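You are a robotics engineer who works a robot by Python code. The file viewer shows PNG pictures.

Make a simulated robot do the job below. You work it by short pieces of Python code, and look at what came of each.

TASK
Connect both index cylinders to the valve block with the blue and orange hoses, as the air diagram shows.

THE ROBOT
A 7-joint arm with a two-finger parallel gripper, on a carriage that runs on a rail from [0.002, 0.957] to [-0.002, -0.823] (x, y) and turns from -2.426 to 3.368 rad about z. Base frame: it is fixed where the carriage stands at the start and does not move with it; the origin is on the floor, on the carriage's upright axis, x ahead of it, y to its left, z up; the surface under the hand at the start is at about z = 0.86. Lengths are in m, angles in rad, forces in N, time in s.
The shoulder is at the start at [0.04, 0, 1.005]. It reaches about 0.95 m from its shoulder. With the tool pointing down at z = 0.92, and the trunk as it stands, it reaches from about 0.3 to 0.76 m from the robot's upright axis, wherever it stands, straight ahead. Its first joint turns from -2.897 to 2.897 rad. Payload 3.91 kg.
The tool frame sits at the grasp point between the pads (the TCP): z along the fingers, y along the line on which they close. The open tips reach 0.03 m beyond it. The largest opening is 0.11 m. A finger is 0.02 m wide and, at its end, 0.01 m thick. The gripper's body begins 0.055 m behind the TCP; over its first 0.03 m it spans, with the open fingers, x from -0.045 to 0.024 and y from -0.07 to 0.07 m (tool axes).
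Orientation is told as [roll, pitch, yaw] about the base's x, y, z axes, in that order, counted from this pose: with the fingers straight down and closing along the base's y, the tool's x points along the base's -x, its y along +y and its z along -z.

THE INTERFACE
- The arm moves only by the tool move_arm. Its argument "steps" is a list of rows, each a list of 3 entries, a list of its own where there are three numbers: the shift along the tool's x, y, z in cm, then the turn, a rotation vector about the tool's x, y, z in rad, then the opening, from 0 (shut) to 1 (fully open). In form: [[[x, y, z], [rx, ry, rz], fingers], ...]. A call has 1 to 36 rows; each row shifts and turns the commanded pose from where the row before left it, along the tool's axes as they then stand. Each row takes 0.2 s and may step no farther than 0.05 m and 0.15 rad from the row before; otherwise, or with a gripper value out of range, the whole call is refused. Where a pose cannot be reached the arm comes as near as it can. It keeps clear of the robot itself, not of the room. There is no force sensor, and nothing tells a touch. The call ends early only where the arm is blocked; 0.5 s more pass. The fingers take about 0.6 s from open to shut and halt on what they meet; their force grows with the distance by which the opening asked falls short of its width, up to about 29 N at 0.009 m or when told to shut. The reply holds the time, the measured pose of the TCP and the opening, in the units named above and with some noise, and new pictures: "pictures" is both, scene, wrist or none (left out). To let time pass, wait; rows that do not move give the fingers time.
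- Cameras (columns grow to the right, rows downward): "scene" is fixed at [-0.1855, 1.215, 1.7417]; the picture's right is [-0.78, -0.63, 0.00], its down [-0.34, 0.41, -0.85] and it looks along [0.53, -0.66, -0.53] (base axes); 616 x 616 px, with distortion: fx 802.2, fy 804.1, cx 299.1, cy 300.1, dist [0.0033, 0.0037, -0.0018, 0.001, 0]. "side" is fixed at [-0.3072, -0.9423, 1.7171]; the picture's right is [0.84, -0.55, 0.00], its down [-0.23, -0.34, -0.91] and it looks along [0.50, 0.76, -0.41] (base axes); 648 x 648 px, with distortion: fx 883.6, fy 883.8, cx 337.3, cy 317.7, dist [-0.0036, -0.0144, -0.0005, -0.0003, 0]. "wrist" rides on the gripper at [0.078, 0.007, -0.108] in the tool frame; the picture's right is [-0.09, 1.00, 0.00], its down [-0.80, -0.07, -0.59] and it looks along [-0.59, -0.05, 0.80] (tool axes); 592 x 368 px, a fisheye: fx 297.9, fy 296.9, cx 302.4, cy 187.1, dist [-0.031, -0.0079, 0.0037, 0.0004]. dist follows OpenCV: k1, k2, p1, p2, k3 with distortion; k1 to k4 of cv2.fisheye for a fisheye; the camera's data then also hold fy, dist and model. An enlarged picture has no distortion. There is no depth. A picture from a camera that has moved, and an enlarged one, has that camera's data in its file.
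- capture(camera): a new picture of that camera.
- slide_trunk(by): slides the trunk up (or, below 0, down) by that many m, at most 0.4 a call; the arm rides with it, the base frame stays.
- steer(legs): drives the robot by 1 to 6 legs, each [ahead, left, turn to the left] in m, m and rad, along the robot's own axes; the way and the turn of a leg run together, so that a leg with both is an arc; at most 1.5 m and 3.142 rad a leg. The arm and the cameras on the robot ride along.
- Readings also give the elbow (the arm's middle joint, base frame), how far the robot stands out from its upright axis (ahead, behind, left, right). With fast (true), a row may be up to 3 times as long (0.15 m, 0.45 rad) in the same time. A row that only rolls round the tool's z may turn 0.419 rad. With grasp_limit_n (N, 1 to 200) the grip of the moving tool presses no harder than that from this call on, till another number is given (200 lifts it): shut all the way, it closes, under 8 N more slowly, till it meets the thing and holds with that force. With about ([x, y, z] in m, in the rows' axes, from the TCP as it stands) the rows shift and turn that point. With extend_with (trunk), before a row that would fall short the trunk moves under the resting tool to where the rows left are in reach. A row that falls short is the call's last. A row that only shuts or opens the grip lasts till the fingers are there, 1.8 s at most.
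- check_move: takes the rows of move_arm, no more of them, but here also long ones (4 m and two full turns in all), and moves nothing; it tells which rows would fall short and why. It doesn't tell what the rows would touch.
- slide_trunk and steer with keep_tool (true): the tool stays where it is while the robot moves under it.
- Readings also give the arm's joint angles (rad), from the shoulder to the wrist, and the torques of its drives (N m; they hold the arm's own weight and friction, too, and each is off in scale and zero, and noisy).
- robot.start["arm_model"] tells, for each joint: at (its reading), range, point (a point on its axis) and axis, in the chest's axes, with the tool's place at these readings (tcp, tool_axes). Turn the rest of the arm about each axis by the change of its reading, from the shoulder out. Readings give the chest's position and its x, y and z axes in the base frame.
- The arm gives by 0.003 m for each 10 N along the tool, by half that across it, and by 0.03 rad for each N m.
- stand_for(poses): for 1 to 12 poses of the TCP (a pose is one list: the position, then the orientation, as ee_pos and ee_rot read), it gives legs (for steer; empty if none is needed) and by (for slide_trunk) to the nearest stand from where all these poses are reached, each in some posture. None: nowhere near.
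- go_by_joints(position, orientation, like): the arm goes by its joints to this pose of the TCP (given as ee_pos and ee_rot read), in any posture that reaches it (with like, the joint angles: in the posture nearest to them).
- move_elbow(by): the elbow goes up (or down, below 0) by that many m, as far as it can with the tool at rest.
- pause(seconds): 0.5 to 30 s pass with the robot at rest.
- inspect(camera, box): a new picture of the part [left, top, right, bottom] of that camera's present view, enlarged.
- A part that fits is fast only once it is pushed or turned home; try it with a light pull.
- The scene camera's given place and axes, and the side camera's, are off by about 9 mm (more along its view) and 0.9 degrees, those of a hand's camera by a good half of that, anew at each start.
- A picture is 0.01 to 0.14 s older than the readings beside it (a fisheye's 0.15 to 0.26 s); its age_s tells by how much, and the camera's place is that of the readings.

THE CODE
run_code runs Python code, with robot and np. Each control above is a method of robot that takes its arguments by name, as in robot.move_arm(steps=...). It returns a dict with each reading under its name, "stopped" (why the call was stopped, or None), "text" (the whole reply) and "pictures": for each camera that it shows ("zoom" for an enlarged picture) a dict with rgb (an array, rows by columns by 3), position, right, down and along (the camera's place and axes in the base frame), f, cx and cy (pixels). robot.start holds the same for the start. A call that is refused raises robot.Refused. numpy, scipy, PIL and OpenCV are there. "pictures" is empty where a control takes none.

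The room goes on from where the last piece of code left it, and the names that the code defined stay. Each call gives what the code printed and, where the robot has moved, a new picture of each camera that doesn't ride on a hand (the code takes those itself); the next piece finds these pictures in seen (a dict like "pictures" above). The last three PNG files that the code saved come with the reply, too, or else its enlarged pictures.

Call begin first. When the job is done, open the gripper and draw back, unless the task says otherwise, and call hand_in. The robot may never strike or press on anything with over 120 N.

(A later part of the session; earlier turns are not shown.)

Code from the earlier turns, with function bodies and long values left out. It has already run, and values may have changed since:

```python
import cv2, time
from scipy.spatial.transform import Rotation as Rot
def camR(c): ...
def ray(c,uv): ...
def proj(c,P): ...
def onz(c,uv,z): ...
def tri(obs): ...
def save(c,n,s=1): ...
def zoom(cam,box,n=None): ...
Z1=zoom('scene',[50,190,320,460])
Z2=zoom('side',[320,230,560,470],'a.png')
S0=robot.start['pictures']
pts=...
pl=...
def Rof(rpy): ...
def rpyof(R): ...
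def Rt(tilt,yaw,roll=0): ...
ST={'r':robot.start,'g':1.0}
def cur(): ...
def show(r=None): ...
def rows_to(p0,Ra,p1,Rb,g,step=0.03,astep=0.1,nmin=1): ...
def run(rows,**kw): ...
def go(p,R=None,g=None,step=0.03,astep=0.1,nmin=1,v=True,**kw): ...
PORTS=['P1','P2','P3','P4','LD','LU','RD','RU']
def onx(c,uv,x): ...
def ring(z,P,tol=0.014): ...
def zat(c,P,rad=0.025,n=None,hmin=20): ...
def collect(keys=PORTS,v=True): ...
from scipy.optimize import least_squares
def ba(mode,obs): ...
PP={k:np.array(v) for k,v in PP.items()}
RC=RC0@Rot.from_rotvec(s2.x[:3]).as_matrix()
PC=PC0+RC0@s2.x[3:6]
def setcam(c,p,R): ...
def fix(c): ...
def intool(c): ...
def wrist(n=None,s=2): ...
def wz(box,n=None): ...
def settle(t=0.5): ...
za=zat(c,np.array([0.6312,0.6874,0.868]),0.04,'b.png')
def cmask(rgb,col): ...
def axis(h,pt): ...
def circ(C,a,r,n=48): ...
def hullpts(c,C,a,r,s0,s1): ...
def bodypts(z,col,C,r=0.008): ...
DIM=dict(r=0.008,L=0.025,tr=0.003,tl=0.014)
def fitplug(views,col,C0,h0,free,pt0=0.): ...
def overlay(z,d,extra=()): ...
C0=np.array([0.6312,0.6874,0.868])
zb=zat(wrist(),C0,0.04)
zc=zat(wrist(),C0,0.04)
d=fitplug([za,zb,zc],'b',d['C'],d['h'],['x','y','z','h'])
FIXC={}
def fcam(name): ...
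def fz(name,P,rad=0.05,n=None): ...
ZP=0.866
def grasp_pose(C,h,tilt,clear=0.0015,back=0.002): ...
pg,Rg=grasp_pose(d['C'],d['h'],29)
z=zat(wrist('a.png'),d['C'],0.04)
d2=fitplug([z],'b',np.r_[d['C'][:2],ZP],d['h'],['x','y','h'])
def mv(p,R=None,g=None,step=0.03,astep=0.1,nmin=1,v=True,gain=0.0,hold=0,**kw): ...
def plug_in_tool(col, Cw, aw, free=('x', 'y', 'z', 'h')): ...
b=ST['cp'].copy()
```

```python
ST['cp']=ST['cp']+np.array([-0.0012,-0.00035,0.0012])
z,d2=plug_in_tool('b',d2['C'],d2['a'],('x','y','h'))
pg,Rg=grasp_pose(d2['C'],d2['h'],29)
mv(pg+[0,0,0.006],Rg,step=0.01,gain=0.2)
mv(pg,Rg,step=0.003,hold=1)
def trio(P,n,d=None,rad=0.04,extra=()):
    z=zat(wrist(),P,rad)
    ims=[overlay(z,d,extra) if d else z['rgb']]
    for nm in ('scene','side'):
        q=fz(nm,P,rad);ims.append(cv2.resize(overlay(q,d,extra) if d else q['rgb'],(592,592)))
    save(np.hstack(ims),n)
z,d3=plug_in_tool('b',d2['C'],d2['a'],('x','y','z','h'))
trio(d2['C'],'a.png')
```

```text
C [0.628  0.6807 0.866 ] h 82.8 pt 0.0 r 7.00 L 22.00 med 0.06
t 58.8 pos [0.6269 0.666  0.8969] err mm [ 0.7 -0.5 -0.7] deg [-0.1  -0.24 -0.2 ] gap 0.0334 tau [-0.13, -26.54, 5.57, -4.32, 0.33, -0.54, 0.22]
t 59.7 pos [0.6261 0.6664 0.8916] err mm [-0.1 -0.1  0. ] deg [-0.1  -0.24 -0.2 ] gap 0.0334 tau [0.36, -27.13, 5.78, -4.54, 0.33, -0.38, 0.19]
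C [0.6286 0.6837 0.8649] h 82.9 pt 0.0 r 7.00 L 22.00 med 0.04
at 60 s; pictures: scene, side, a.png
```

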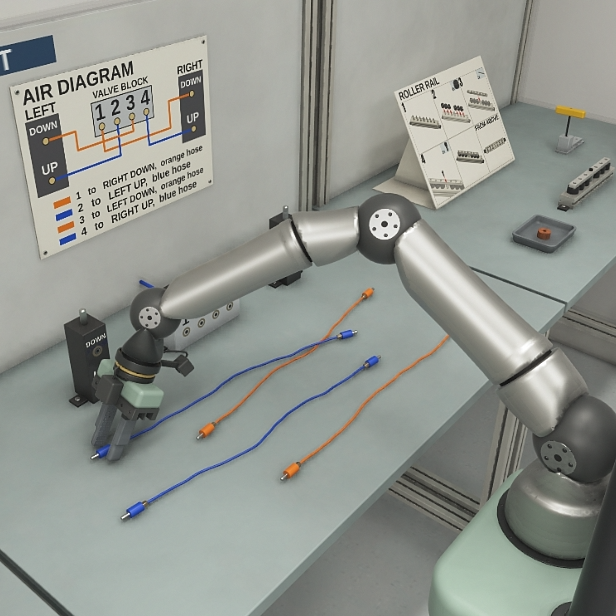

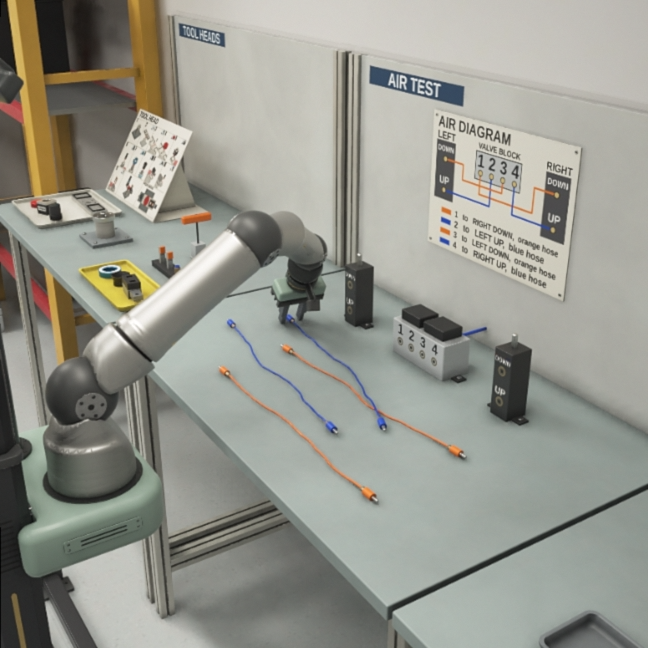

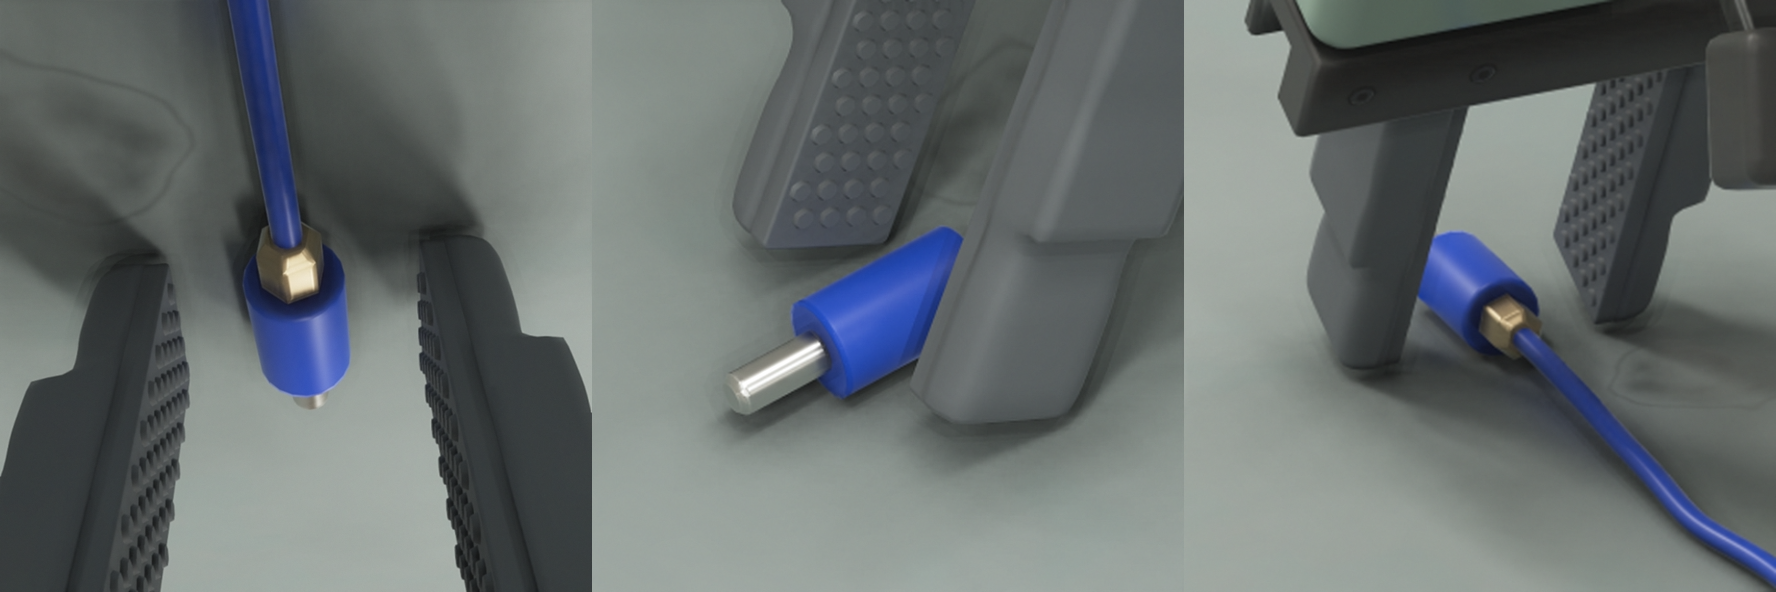

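```python
mv(pg+d2['a']*0.001+[0,0,-0.0008],Rg,hold=1)
def grip(g,**kw):
    ST['g']=g;r=run([[[0,0,0],[0,0,0],g]],**kw);print('gap',r['finger_gap'],r['stopped']);return r
grip(0.18);grip(0.0);settle()
z,d3=plug_in_tool('b',d2['C'],d2['a'],('x','y','z','h'))
trio(d2['C'],'a.png')
mv(ST['cp']+[0,0,0.03],step=0.01,hold=1)
z,d4=plug_in_tool('b',d2['C']+[0,0,0.03],d2['a'],('x','y','z','h'))
z,d5=plug_in_tool('b',d2['C']+[0,0,0.03],d2['a'],('x','y','z','h','pt'))
trio(d4['C'],'b.png',d4)
```

```text
t 60.1 pos [0.6262 0.6675 0.8912] err mm [-0.2  0.   0.4] deg [-0.1  -0.24 -0.2 ] gap 0.0334 tau [0.41, -26.27, 5.48, -4.58, 0.31, -0.41, 0.2]
gap 0.0196 None
gap 0.0122 None
C [0.6293 0.6864 0.8642] h 84.3 pt 0.0 r 7.00 L 22.00 med 0.09
t 63.0 pos [0.6255 0.6667 0.9212] err mm [-0.9 -0.8  0.4] deg [ 0.53  0.13 -0.24] gap 0.0122 tau [0.49, -25.99, 5.84, -5.09, 0.47, -0.34, 0.13]
C [0.6291 0.6874 0.8938] h 82.8 pt 0.0 r 7.00 L 22.00 med 0.06
C [0.6299 0.6904 0.8914] h 84.3 pt 6.7 r 7.00 L 22.00 med 0.07
at 63 s; pictures: scene, side, a.png, b.png
```

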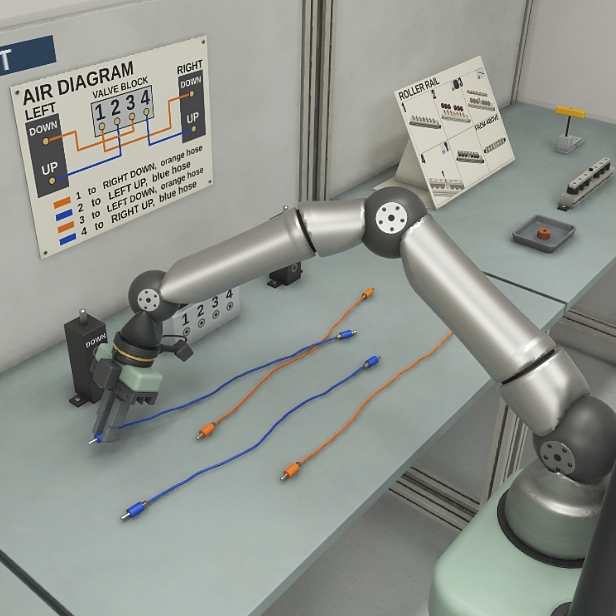

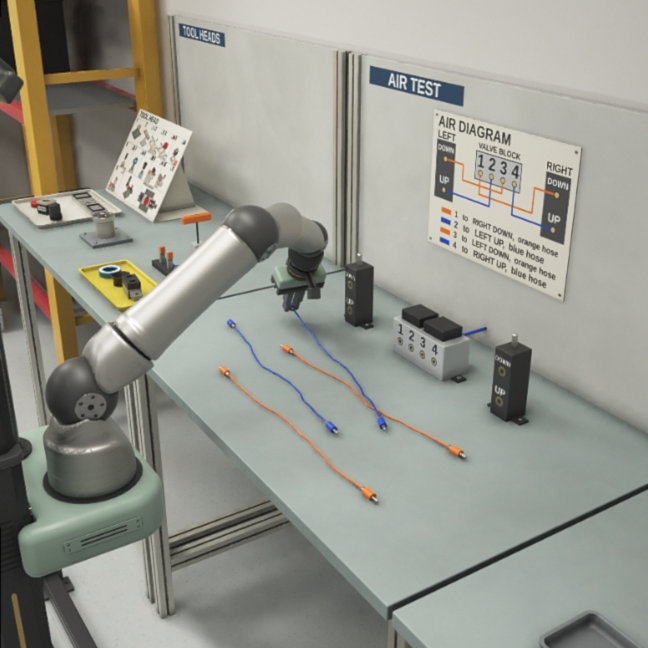

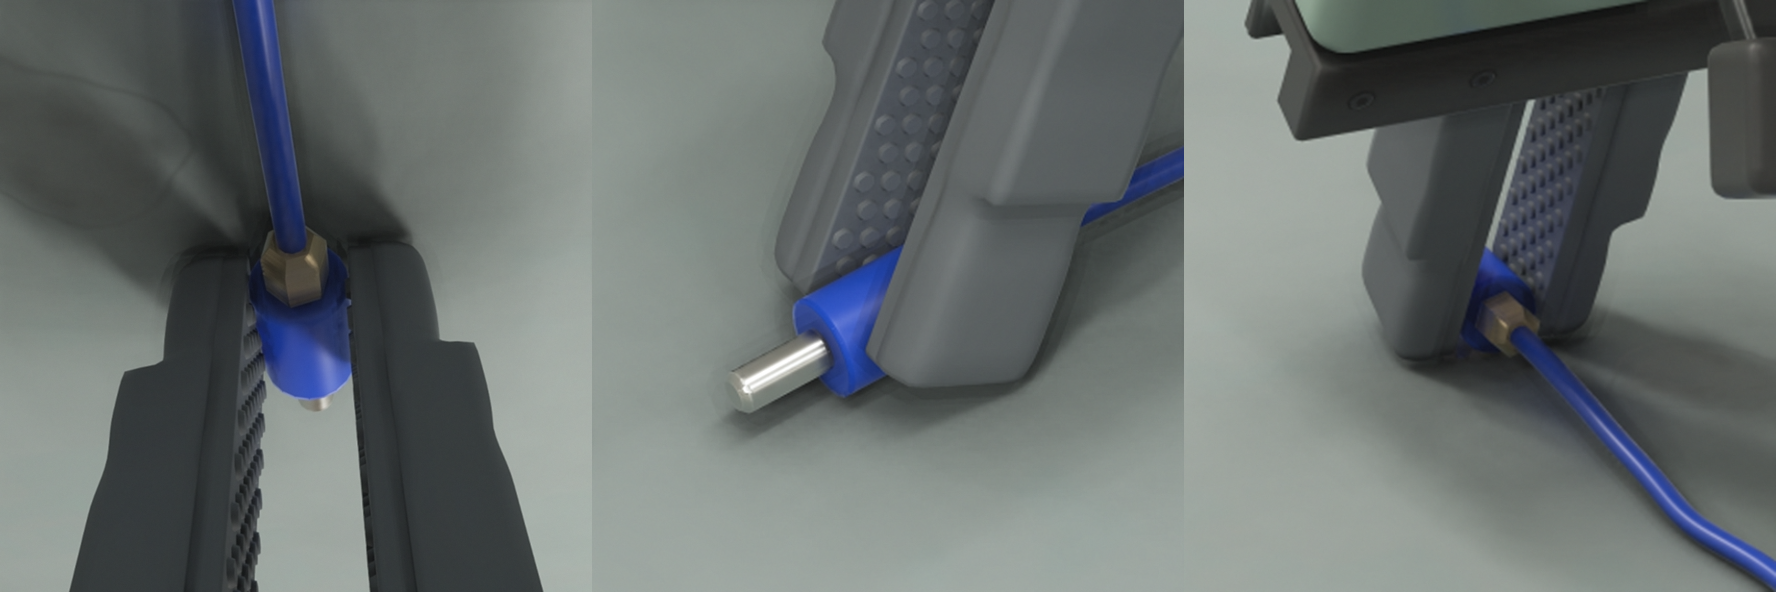

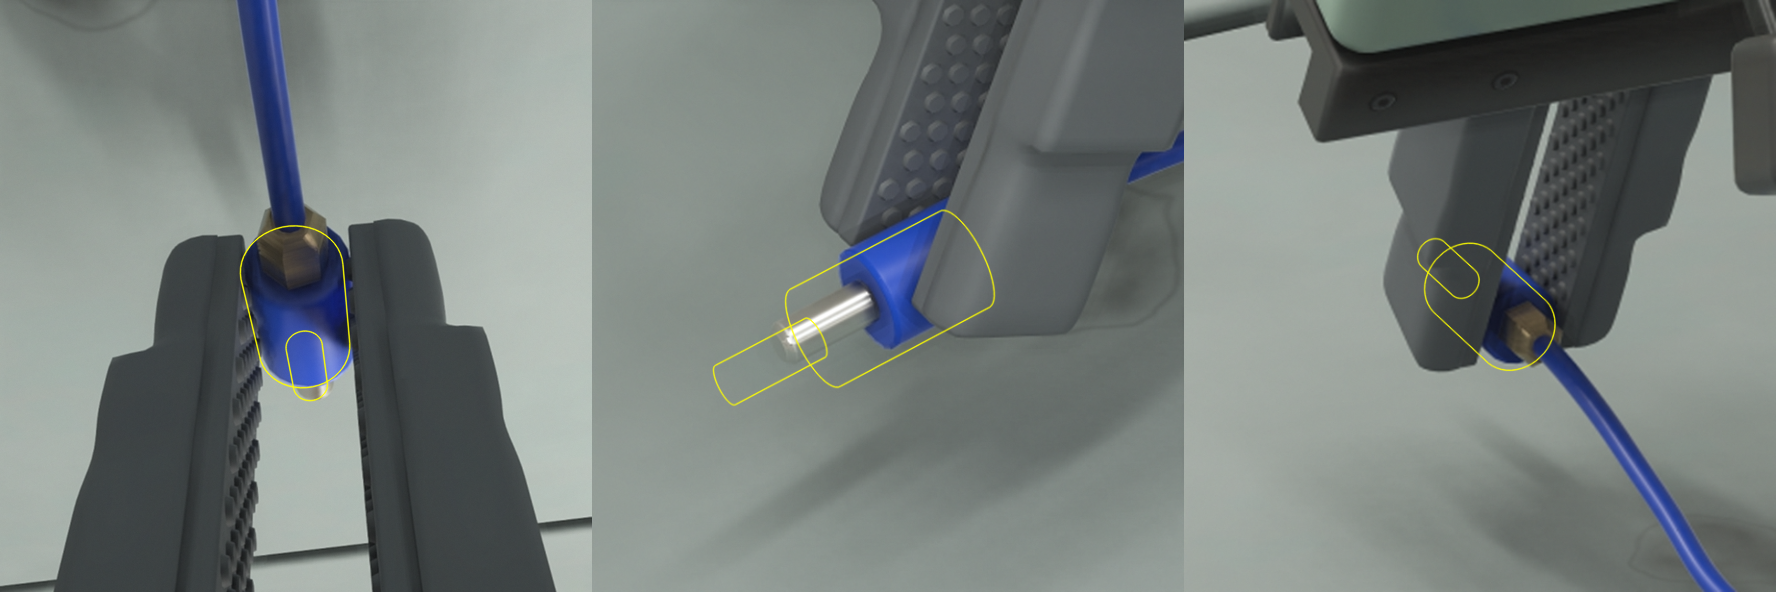

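```python
pgr=pg+d2['a']*0.001+[0,0,-0.0008]
H={'col':'b'}
H['C']=Rg.T@(np.array([0.6281,0.682,0.8657])-pgr);H['C'][1]=0;H['a']=Rg.T@d2['a'];print(H)
def held():
    C=ST['cp']+ST['cR']@H['C'];a=ST['cR']@H['a']
    return dict(C=C,a=a,r=DIM['r'],L=DIM['L'],tip=C+a*(DIM['L']/2+DIM['tl']))
def pose_for(port,dist,R):
    tip=H['C']+H['a']*(DIM['L']/2+DIM['tl'])
    return PP[port]-[dist,0,0]-R@tip
RI=Rt(29,0)
mv([0.63,0.62,0.935],Rt(29,40),step=0.02,astep=0.08,gain=0.3)
mv(pose_for('LU',0.04,RI),RI,step=0.02,astep=0.08,gain=0.3)
mv(pose_for('LU',0.012,RI),RI,step=0.01,gain=0.3,hold=2)
def trio(P,n,d=None,rad=0.03,extra=(),cams=('scene','side')):
    z=zat(wrist(),P,rad);setcam(z,ST['cp']+ST['cR']@PC,ST['cR']@RC)
    Z=[z]+[fz(nm,P,rad*1.25) for nm in cams]
    raw=np.hstack([cv2.resize(q['rgb'],(592,592)) for q in Z])
    if d: raw=np.vstack([raw,np.hstack([cv2.resize(overlay(q,d,extra),(592,592)) for q in Z])])
    save(raw,n);return Z
Z=trio(PP['LU']-[0.012,0,0],'a.png',held(),extra=[PP['LU']])
c=wrist('b.png')
```

```text
{'col': 'b', 'C': array([-0.0006,  0.    ,  0.029 ]), 'a': array([-0.8746, -0.    ,  0.4848])}
t 65.8 pos [0.6305 0.6212 0.9358] err mm [0.5 1.2 0.8] deg [-0.05 -0.18  0.14] gap 0.0123 tau [0.04, -23.59, 2.82, -5.84, -0.05, -0.52, 0.13]
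t 68.1 pos [0.6552 0.595  0.9205] err mm [-1.2  0.  -0.1] deg [ 0.05  0.18 -0.14] gap 0.0123 tau [0.39, -26.08, -0.14, -5.66, -0.33, -0.64, 0.11]
t 69.1 pos [0.6846 0.5957 0.9197] err mm [ 0.2  0.7 -0.9] deg [ 0.15  0.29 -0.03] gap 0.0123 tau [-0.13, -27.59, -0.7, -5.73, -0.41, -0.67, 0.22]
at 69 s; pictures: scene, side, a.png, b.png
```

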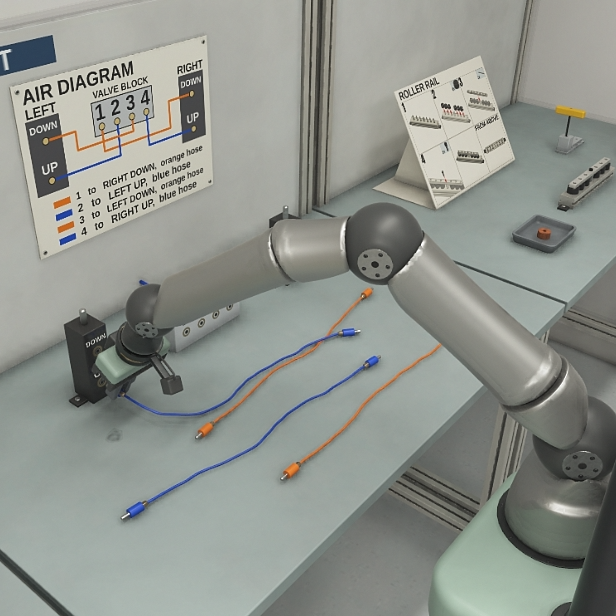

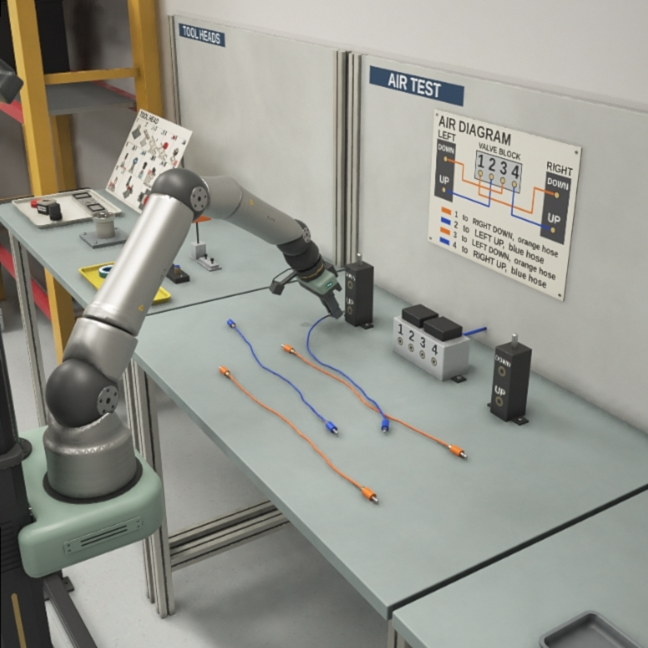

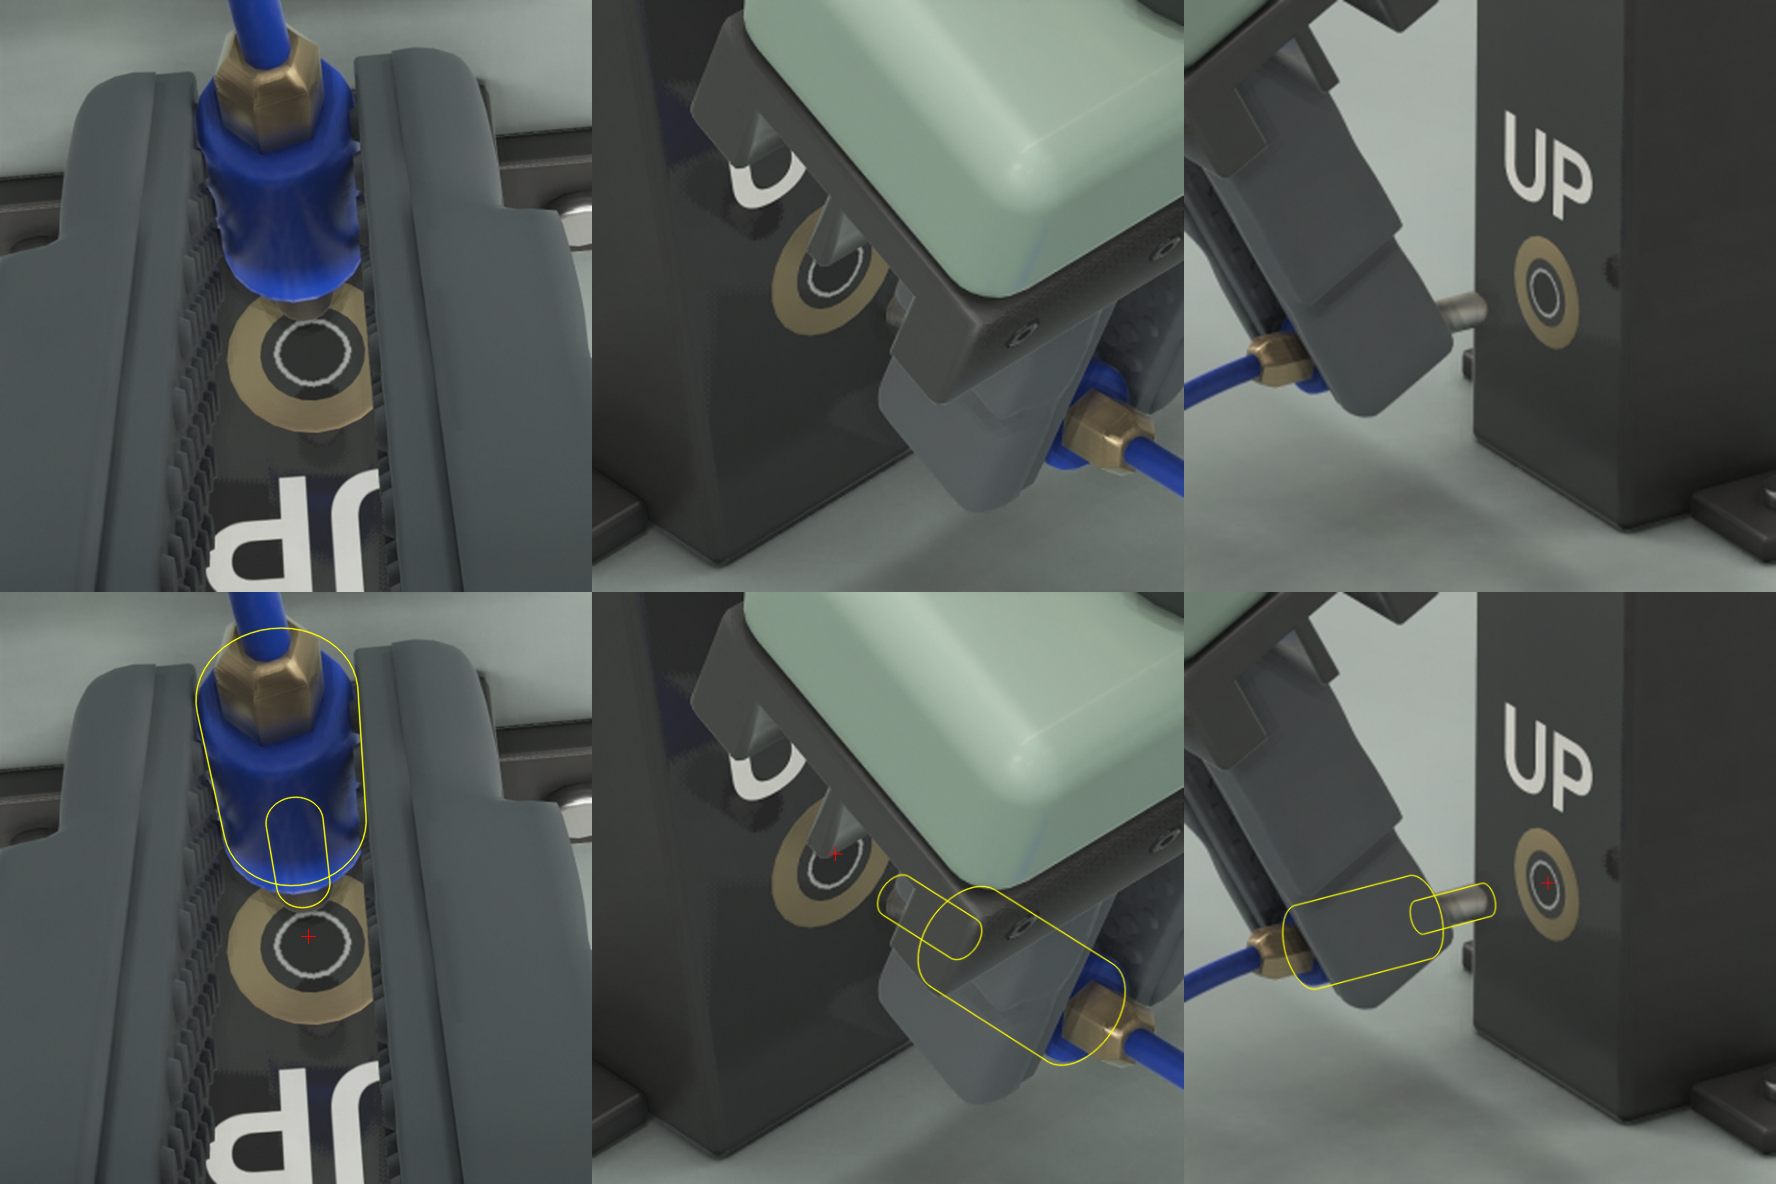

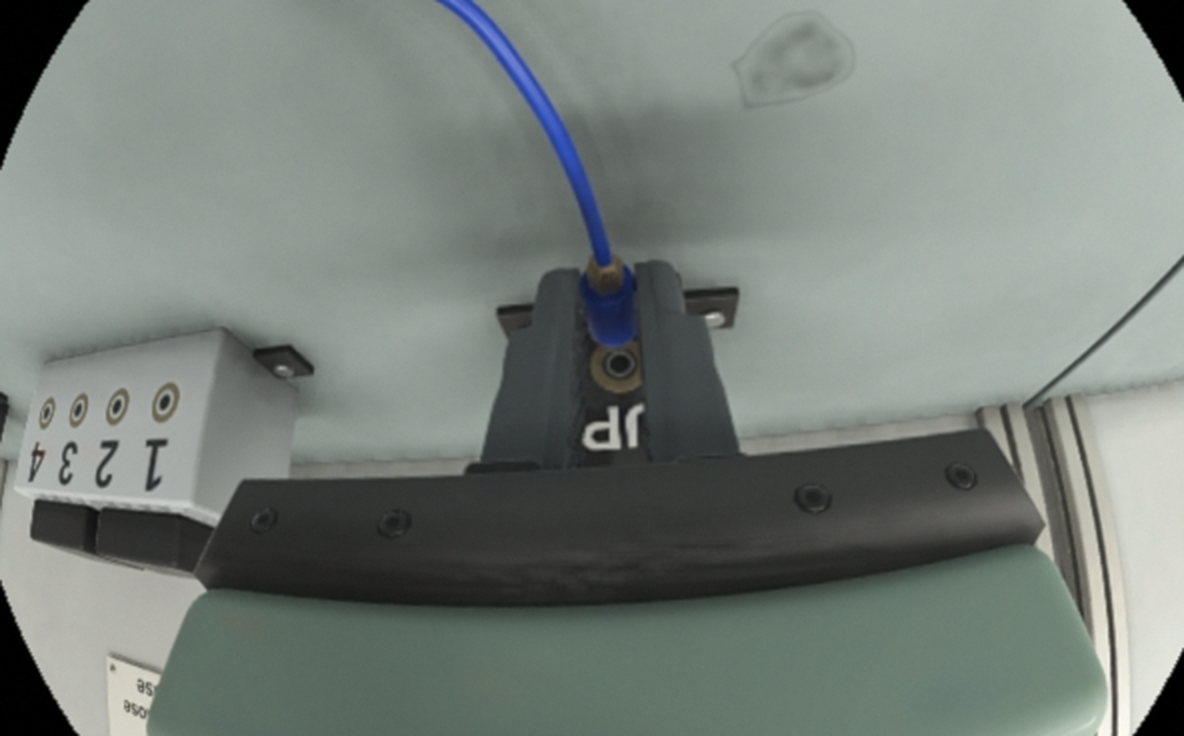

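```python
mv(ST['cp']+[0.009,0.0003,0.0003],step=0.003,hold=2)
Z=trio(PP['LU']-[0.012,0,0],'a.png',None)
mv(ST['cp']+[0.007,0,0],step=0.002,hold=2)
Z=trio(PP['LU']-[0.012,0,0],'b.png',held(),extra=[PP['LU']])
print(held()['tip'])
```

```text
t 70.4 pos [0.6936 0.5952 0.9201] err mm [ 0.2 -0.3 -0.5] deg [ 0.11  0.21 -0.02] gap 0.0123 tau [0.0, -27.9, -0.23, -5.85, -0.33, -0.68, 0.23]
t 71.7 pos [0.6984 0.5951 0.9197] err mm [-2.  -0.4 -0.9] deg [ 0.11  0.49 -0.02] gap 0.0123 tau [0.43, -29.81, -0.9, -7.77, -0.66, -1.53, 0.23]
[0.739  0.5955 0.8955]
at 72 s; pictures: scene, side, a.png, b.png
```

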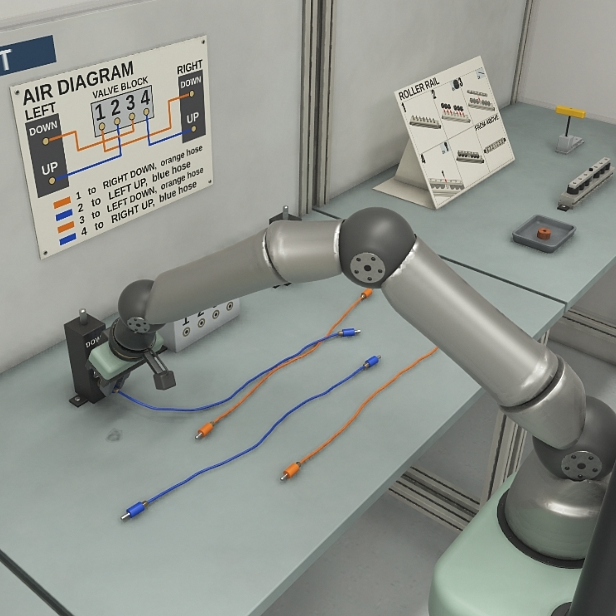

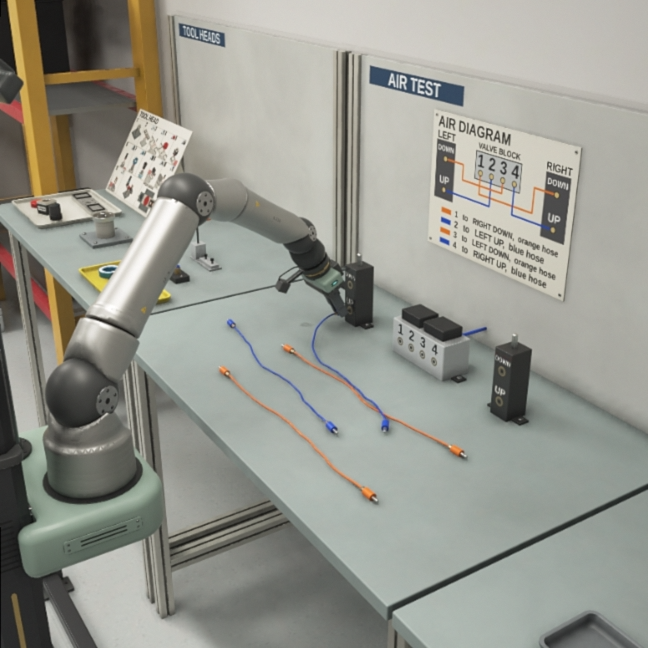

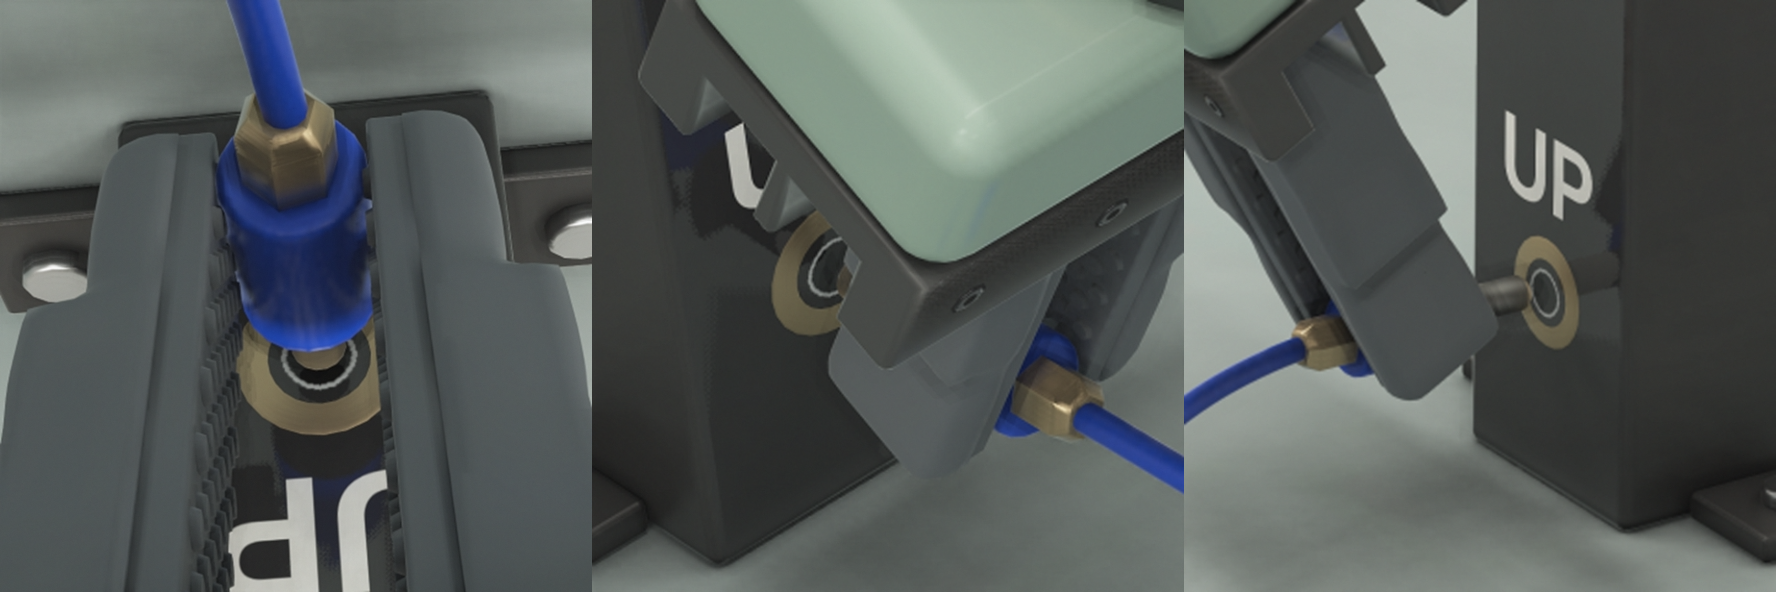

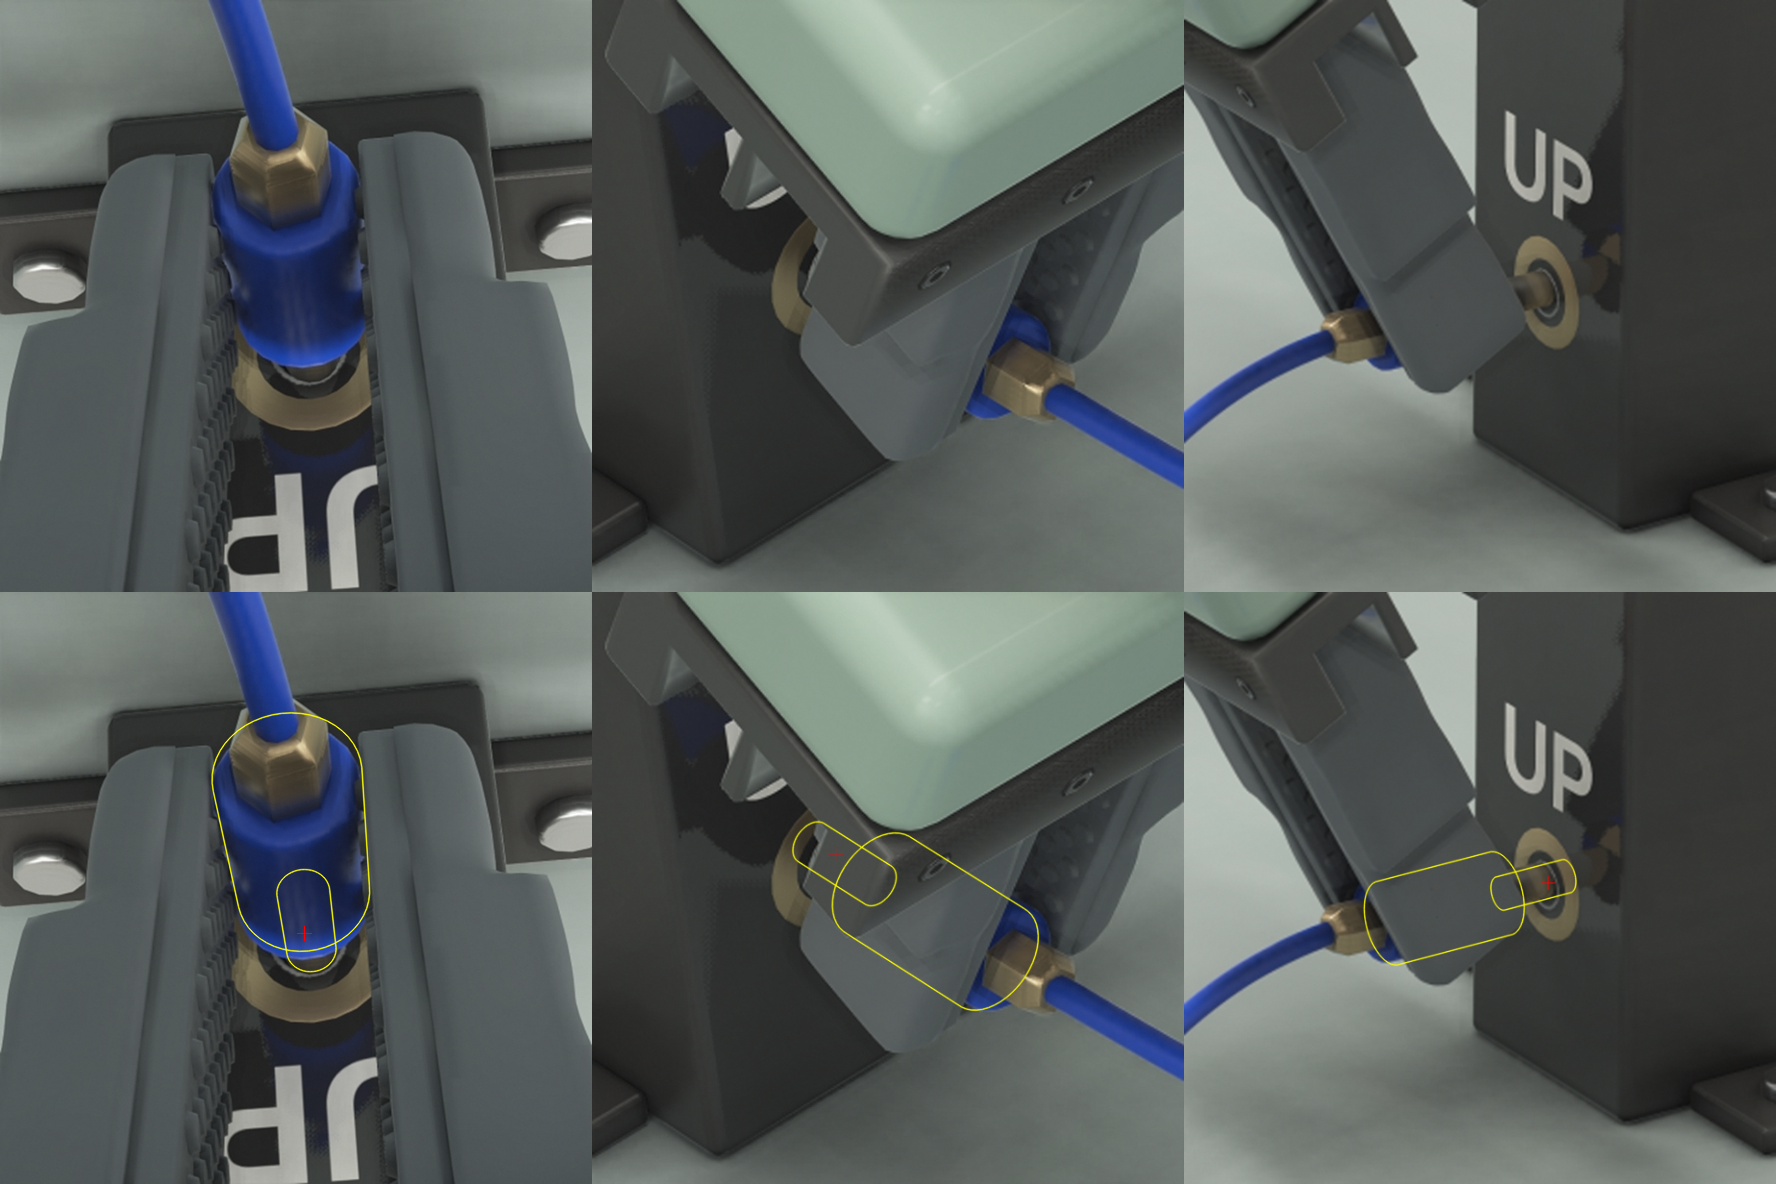

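```python
AM=robot.start['arm_model']
def fk(q):
    P=[np.array(p,float) for p in AM['point']];A=[np.array(a,float) for a in AM['axis']];T=np.array(AM['tcp'],float)
    for i in range(7):
        R=Rot.from_rotvec(A[i]/np.linalg.norm(A[i])*(q[i]-AM['at'][i])).as_matrix()
        for j in range(i+1,7): P[j]=P[i]+R@(P[j]-P[i]);A[j]=R@A[j]
        T=P[i]+R@(T-P[i])
    return P,A,T
def force(r,tau0):
    P,A,T=fk(r['joint angles']);T=T+ST['cR']@H['C']
    J=np.array([np.cross(a,T-p) for a,p in zip(A,P)])
    w=np.array([1,.7,1,1,3,3,3])[:,None]
    return np.linalg.lstsq(J*w,(np.array(r['joint torques'])-tau0)*w[:,0],rcond=None)[0]
tau0=np.array([0.0, -27.9, -0.23, -5.85, -0.33, -0.68, 0.23])
print(force(ST['r'],tau0))
def push(n,dx=0.0015,lim=25):
    for i in range(n):
        r=mv(ST['cp']+[dx,0,0],v=False,hold=1);F=force(r,tau0);pm,Rm=cur()
        print('cmd tip %.1f'%((held()['tip'][0]-0.735)*1e3),'err',((pm-ST['cp'])*1e3).round(1),'rot',np.degrees(Rot.from_matrix(Rm@ST['cR'].T).as_rotvec()).round(2),'F',F.round(1),'gap',r['finger_gap'])
        if np.linalg.norm(F)>lim: break
push(4,lim=15)
Z=trio(PP['LU']-[0.012,0,0],'b.png',None)
```

```text
[3.4306 0.4335 2.0867]
cmd tip 5.5 err [ 0.8 -1.6 -0.8] rot [ 0.11  0.61 -0.02] F [ 2.3 -0.   3.5] gap 0.0122
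cmd tip 7.0 err [-0.5 -0.6 -1.3] rot [ 0.01  0.66 -0.13] F [4.  0.9 3.8] gap 0.0122
cmd tip 8.5 err [ 0.2  0.4 -0.9] rot [ 0.06  0.66 -0.11] F [ 3.2 -0.2  4.1] gap 0.0122
cmd tip 10.0 err [-1.1 -0.7 -0.3] rot [ 0.01  0.66 -0.13] F [6.  1.1 3.4] gap 0.0122
at 74 s; pictures: scene, side, b.png
```

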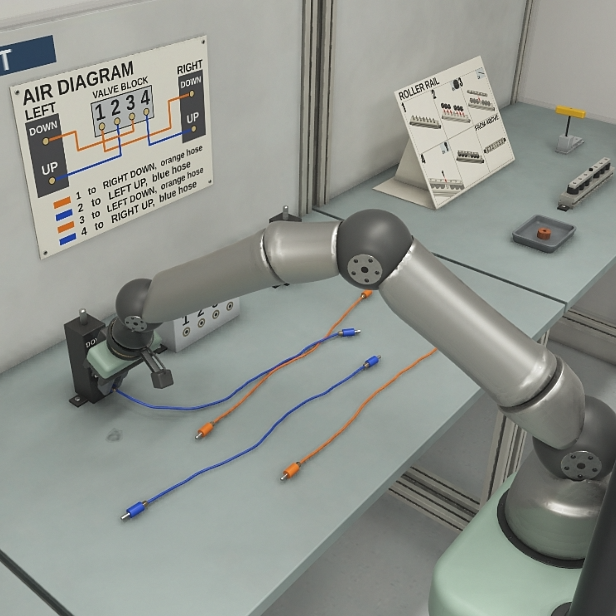

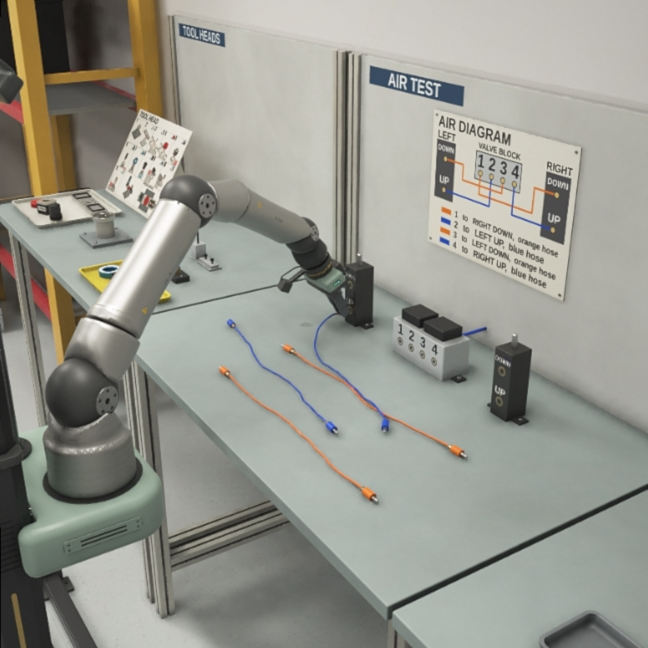

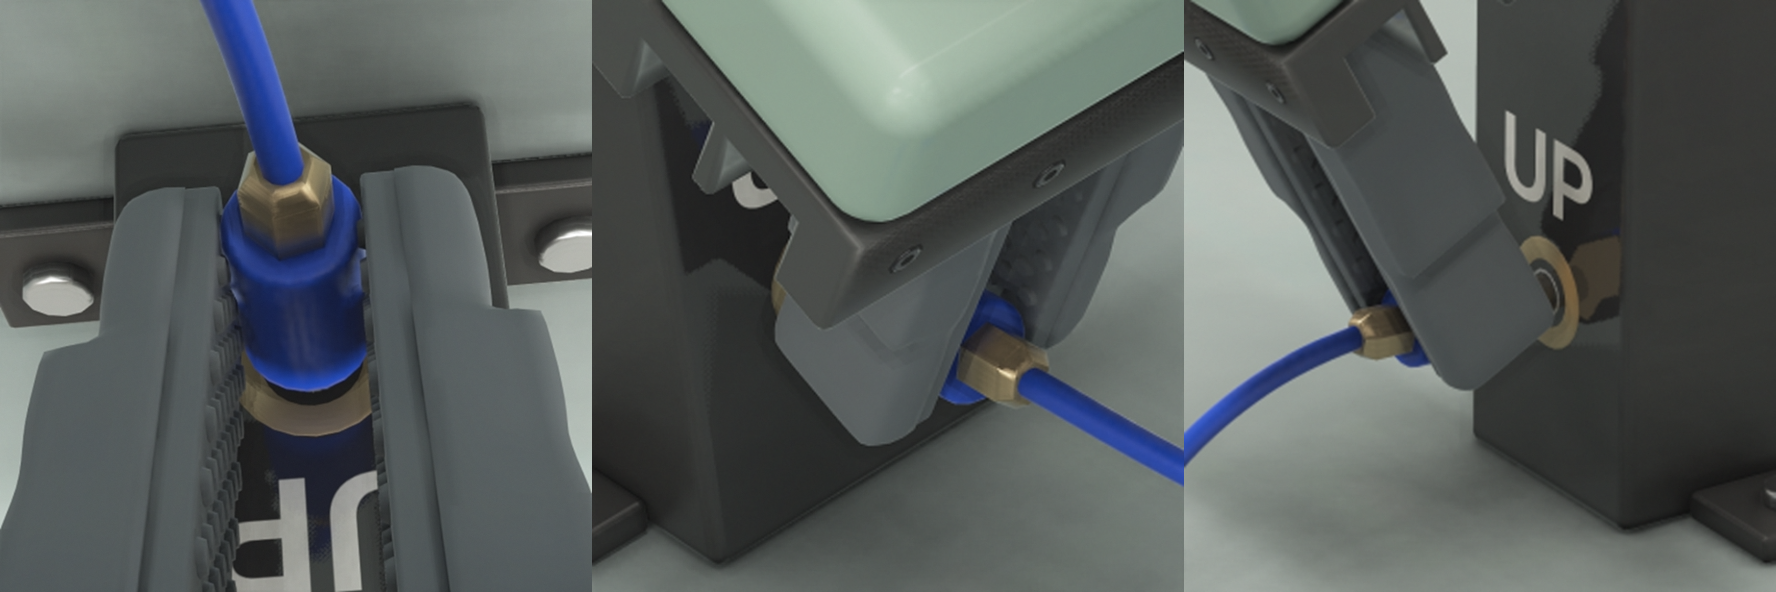

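```python
mv(ST['cp']+[0,0,-0.0007],v=False)
push(7,dx=0.0012,lim=18)
Z=trio(PP['LU']-[0.012,0,0],'b.png',None)
```

```text
cmd tip 11.2 err [-2.  -0.7  0.4] rot [ 0.01  0.66 -0.25] F [6.1 0.9 2.2] gap 0.0122
cmd tip 12.4 err [-2.7 -0.2 -0.3] rot [ 0.01  0.78 -0.13] F [7.9 1.4 2.2] gap 0.0122
cmd tip 13.6 err [-3.7 -0.2 -0.3] rot [-0.05  0.89  0.01] F [8.9 1.4 2.1] gap 0.0122
cmd tip 14.8 err [-5.3 -0.3  0.7] rot [-0.05  1.01  0.01] F [12.2  1.3  0.6] gap 0.0122
cmd tip 16.0 err [-6.3 -0.3  0.7] rot [-0.05  1.01  0.01] F [12.8  1.3  1.2] gap 0.0122
cmd tip 17.2 err [-3.8 -0.5 -0.7] rot [-0.04  0.89 -0.1 ] F [10.7  1.   1.3] gap 0.0122
cmd tip 18.4 err [-2.5 -0.7 -0.6] rot [-0.04  0.89 -0.1 ] F [12.4  1.8  2. ] gap 0.0122
at 78 s; pictures: scene, side, b.png
```

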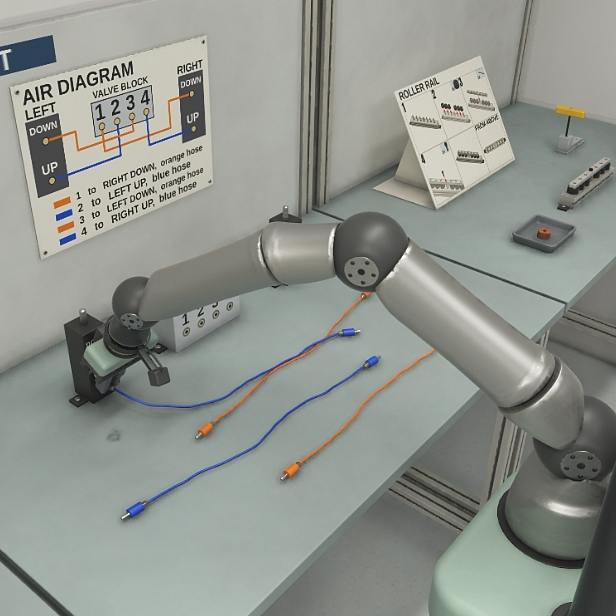

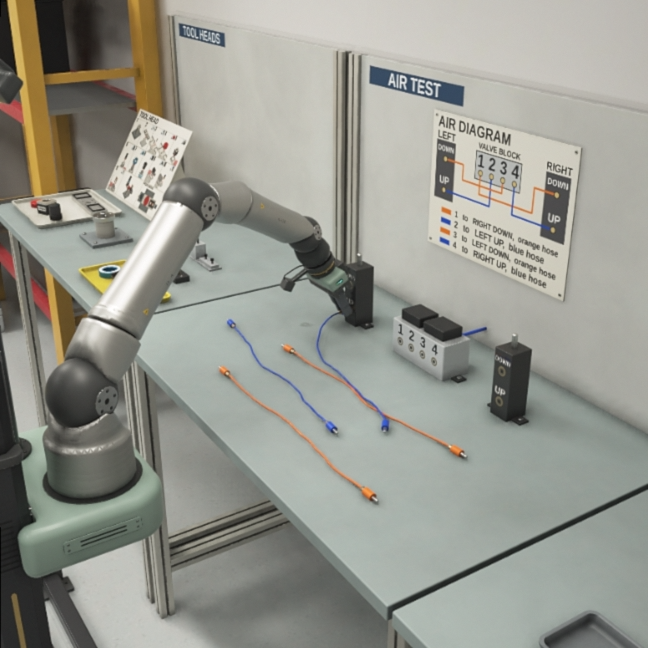

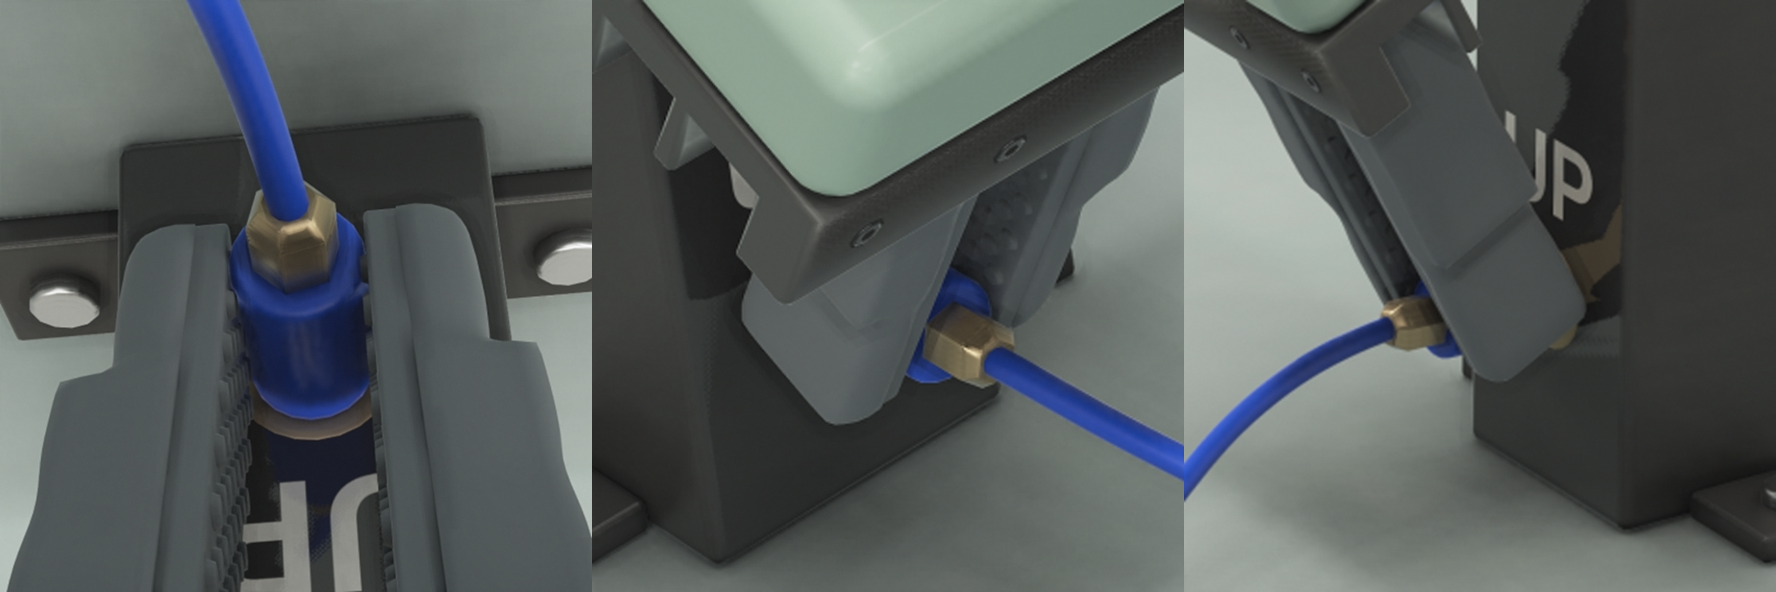

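```python
def fpos():
    # finger travel from the wrist picture is not needed; use side camera crop
    return cv2.resize(fz('side',PP['LU']-[0.012,0,0],0.0375)['rgb'],(592,592))
push(2,dx=0.001,lim=22);i1=fpos()
push(5,dx=-0.0012,lim=40);i2=fpos()
push(2,dx=-0.001,lim=7);i3=fpos()
save(np.hstack([i1,i2,i3]),'a.png')
```

```text
cmd tip 19.4 err [-3.5 -0.7 -0.6] rot [-0.1   1.01 -0.07] F [13.3  1.7  2.6] gap 0.0122
cmd tip 20.4 err [-4.4 -0.7 -0.5] rot [ 0.01  1.24 -0.13] F [16.7  2.3  1.9] gap 0.0122
cmd tip 19.2 err [-3.2 -0.6 -0.5] rot [-0.09  1.24 -0.19] F [16.4  2.9  1.5] gap 0.0122
cmd tip 18.0 err [-2.1 -0.7 -0.6] rot [-0.09  0.95 -0.19] F [9.5 1.2 2.8] gap 0.0122
cmd tip 16.8 err [-1.  -0.7 -0.7] rot [-0.04  0.78 -0.1 ] F [ 6.9 -0.2  2.9] gap 0.0122
cmd tip 15.6 err [ 0.1 -0.8 -0.9] rot [0.11 0.55 0.03] F [ 4.1 -0.4  2. ] gap 0.0122
cmd tip 14.4 err [ 1.2 -0.8 -1. ] rot [ 0.06  0.32 -0.05] F [ 0.1 -0.9  2.8] gap 0.0122
cmd tip 13.4 err [ 2.2 -0.8 -1.1] rot [0.16 0.21 0.01] F [-2.5 -0.6  3.1] gap 0.0122
cmd tip 12.4 err [ 3.2 -0.8 -1.1] rot [ 0.01  0.15 -0.08] F [-3.4 -0.9  3.9] gap 0.0122
at 82 s; pictures: scene, side, a.png
```

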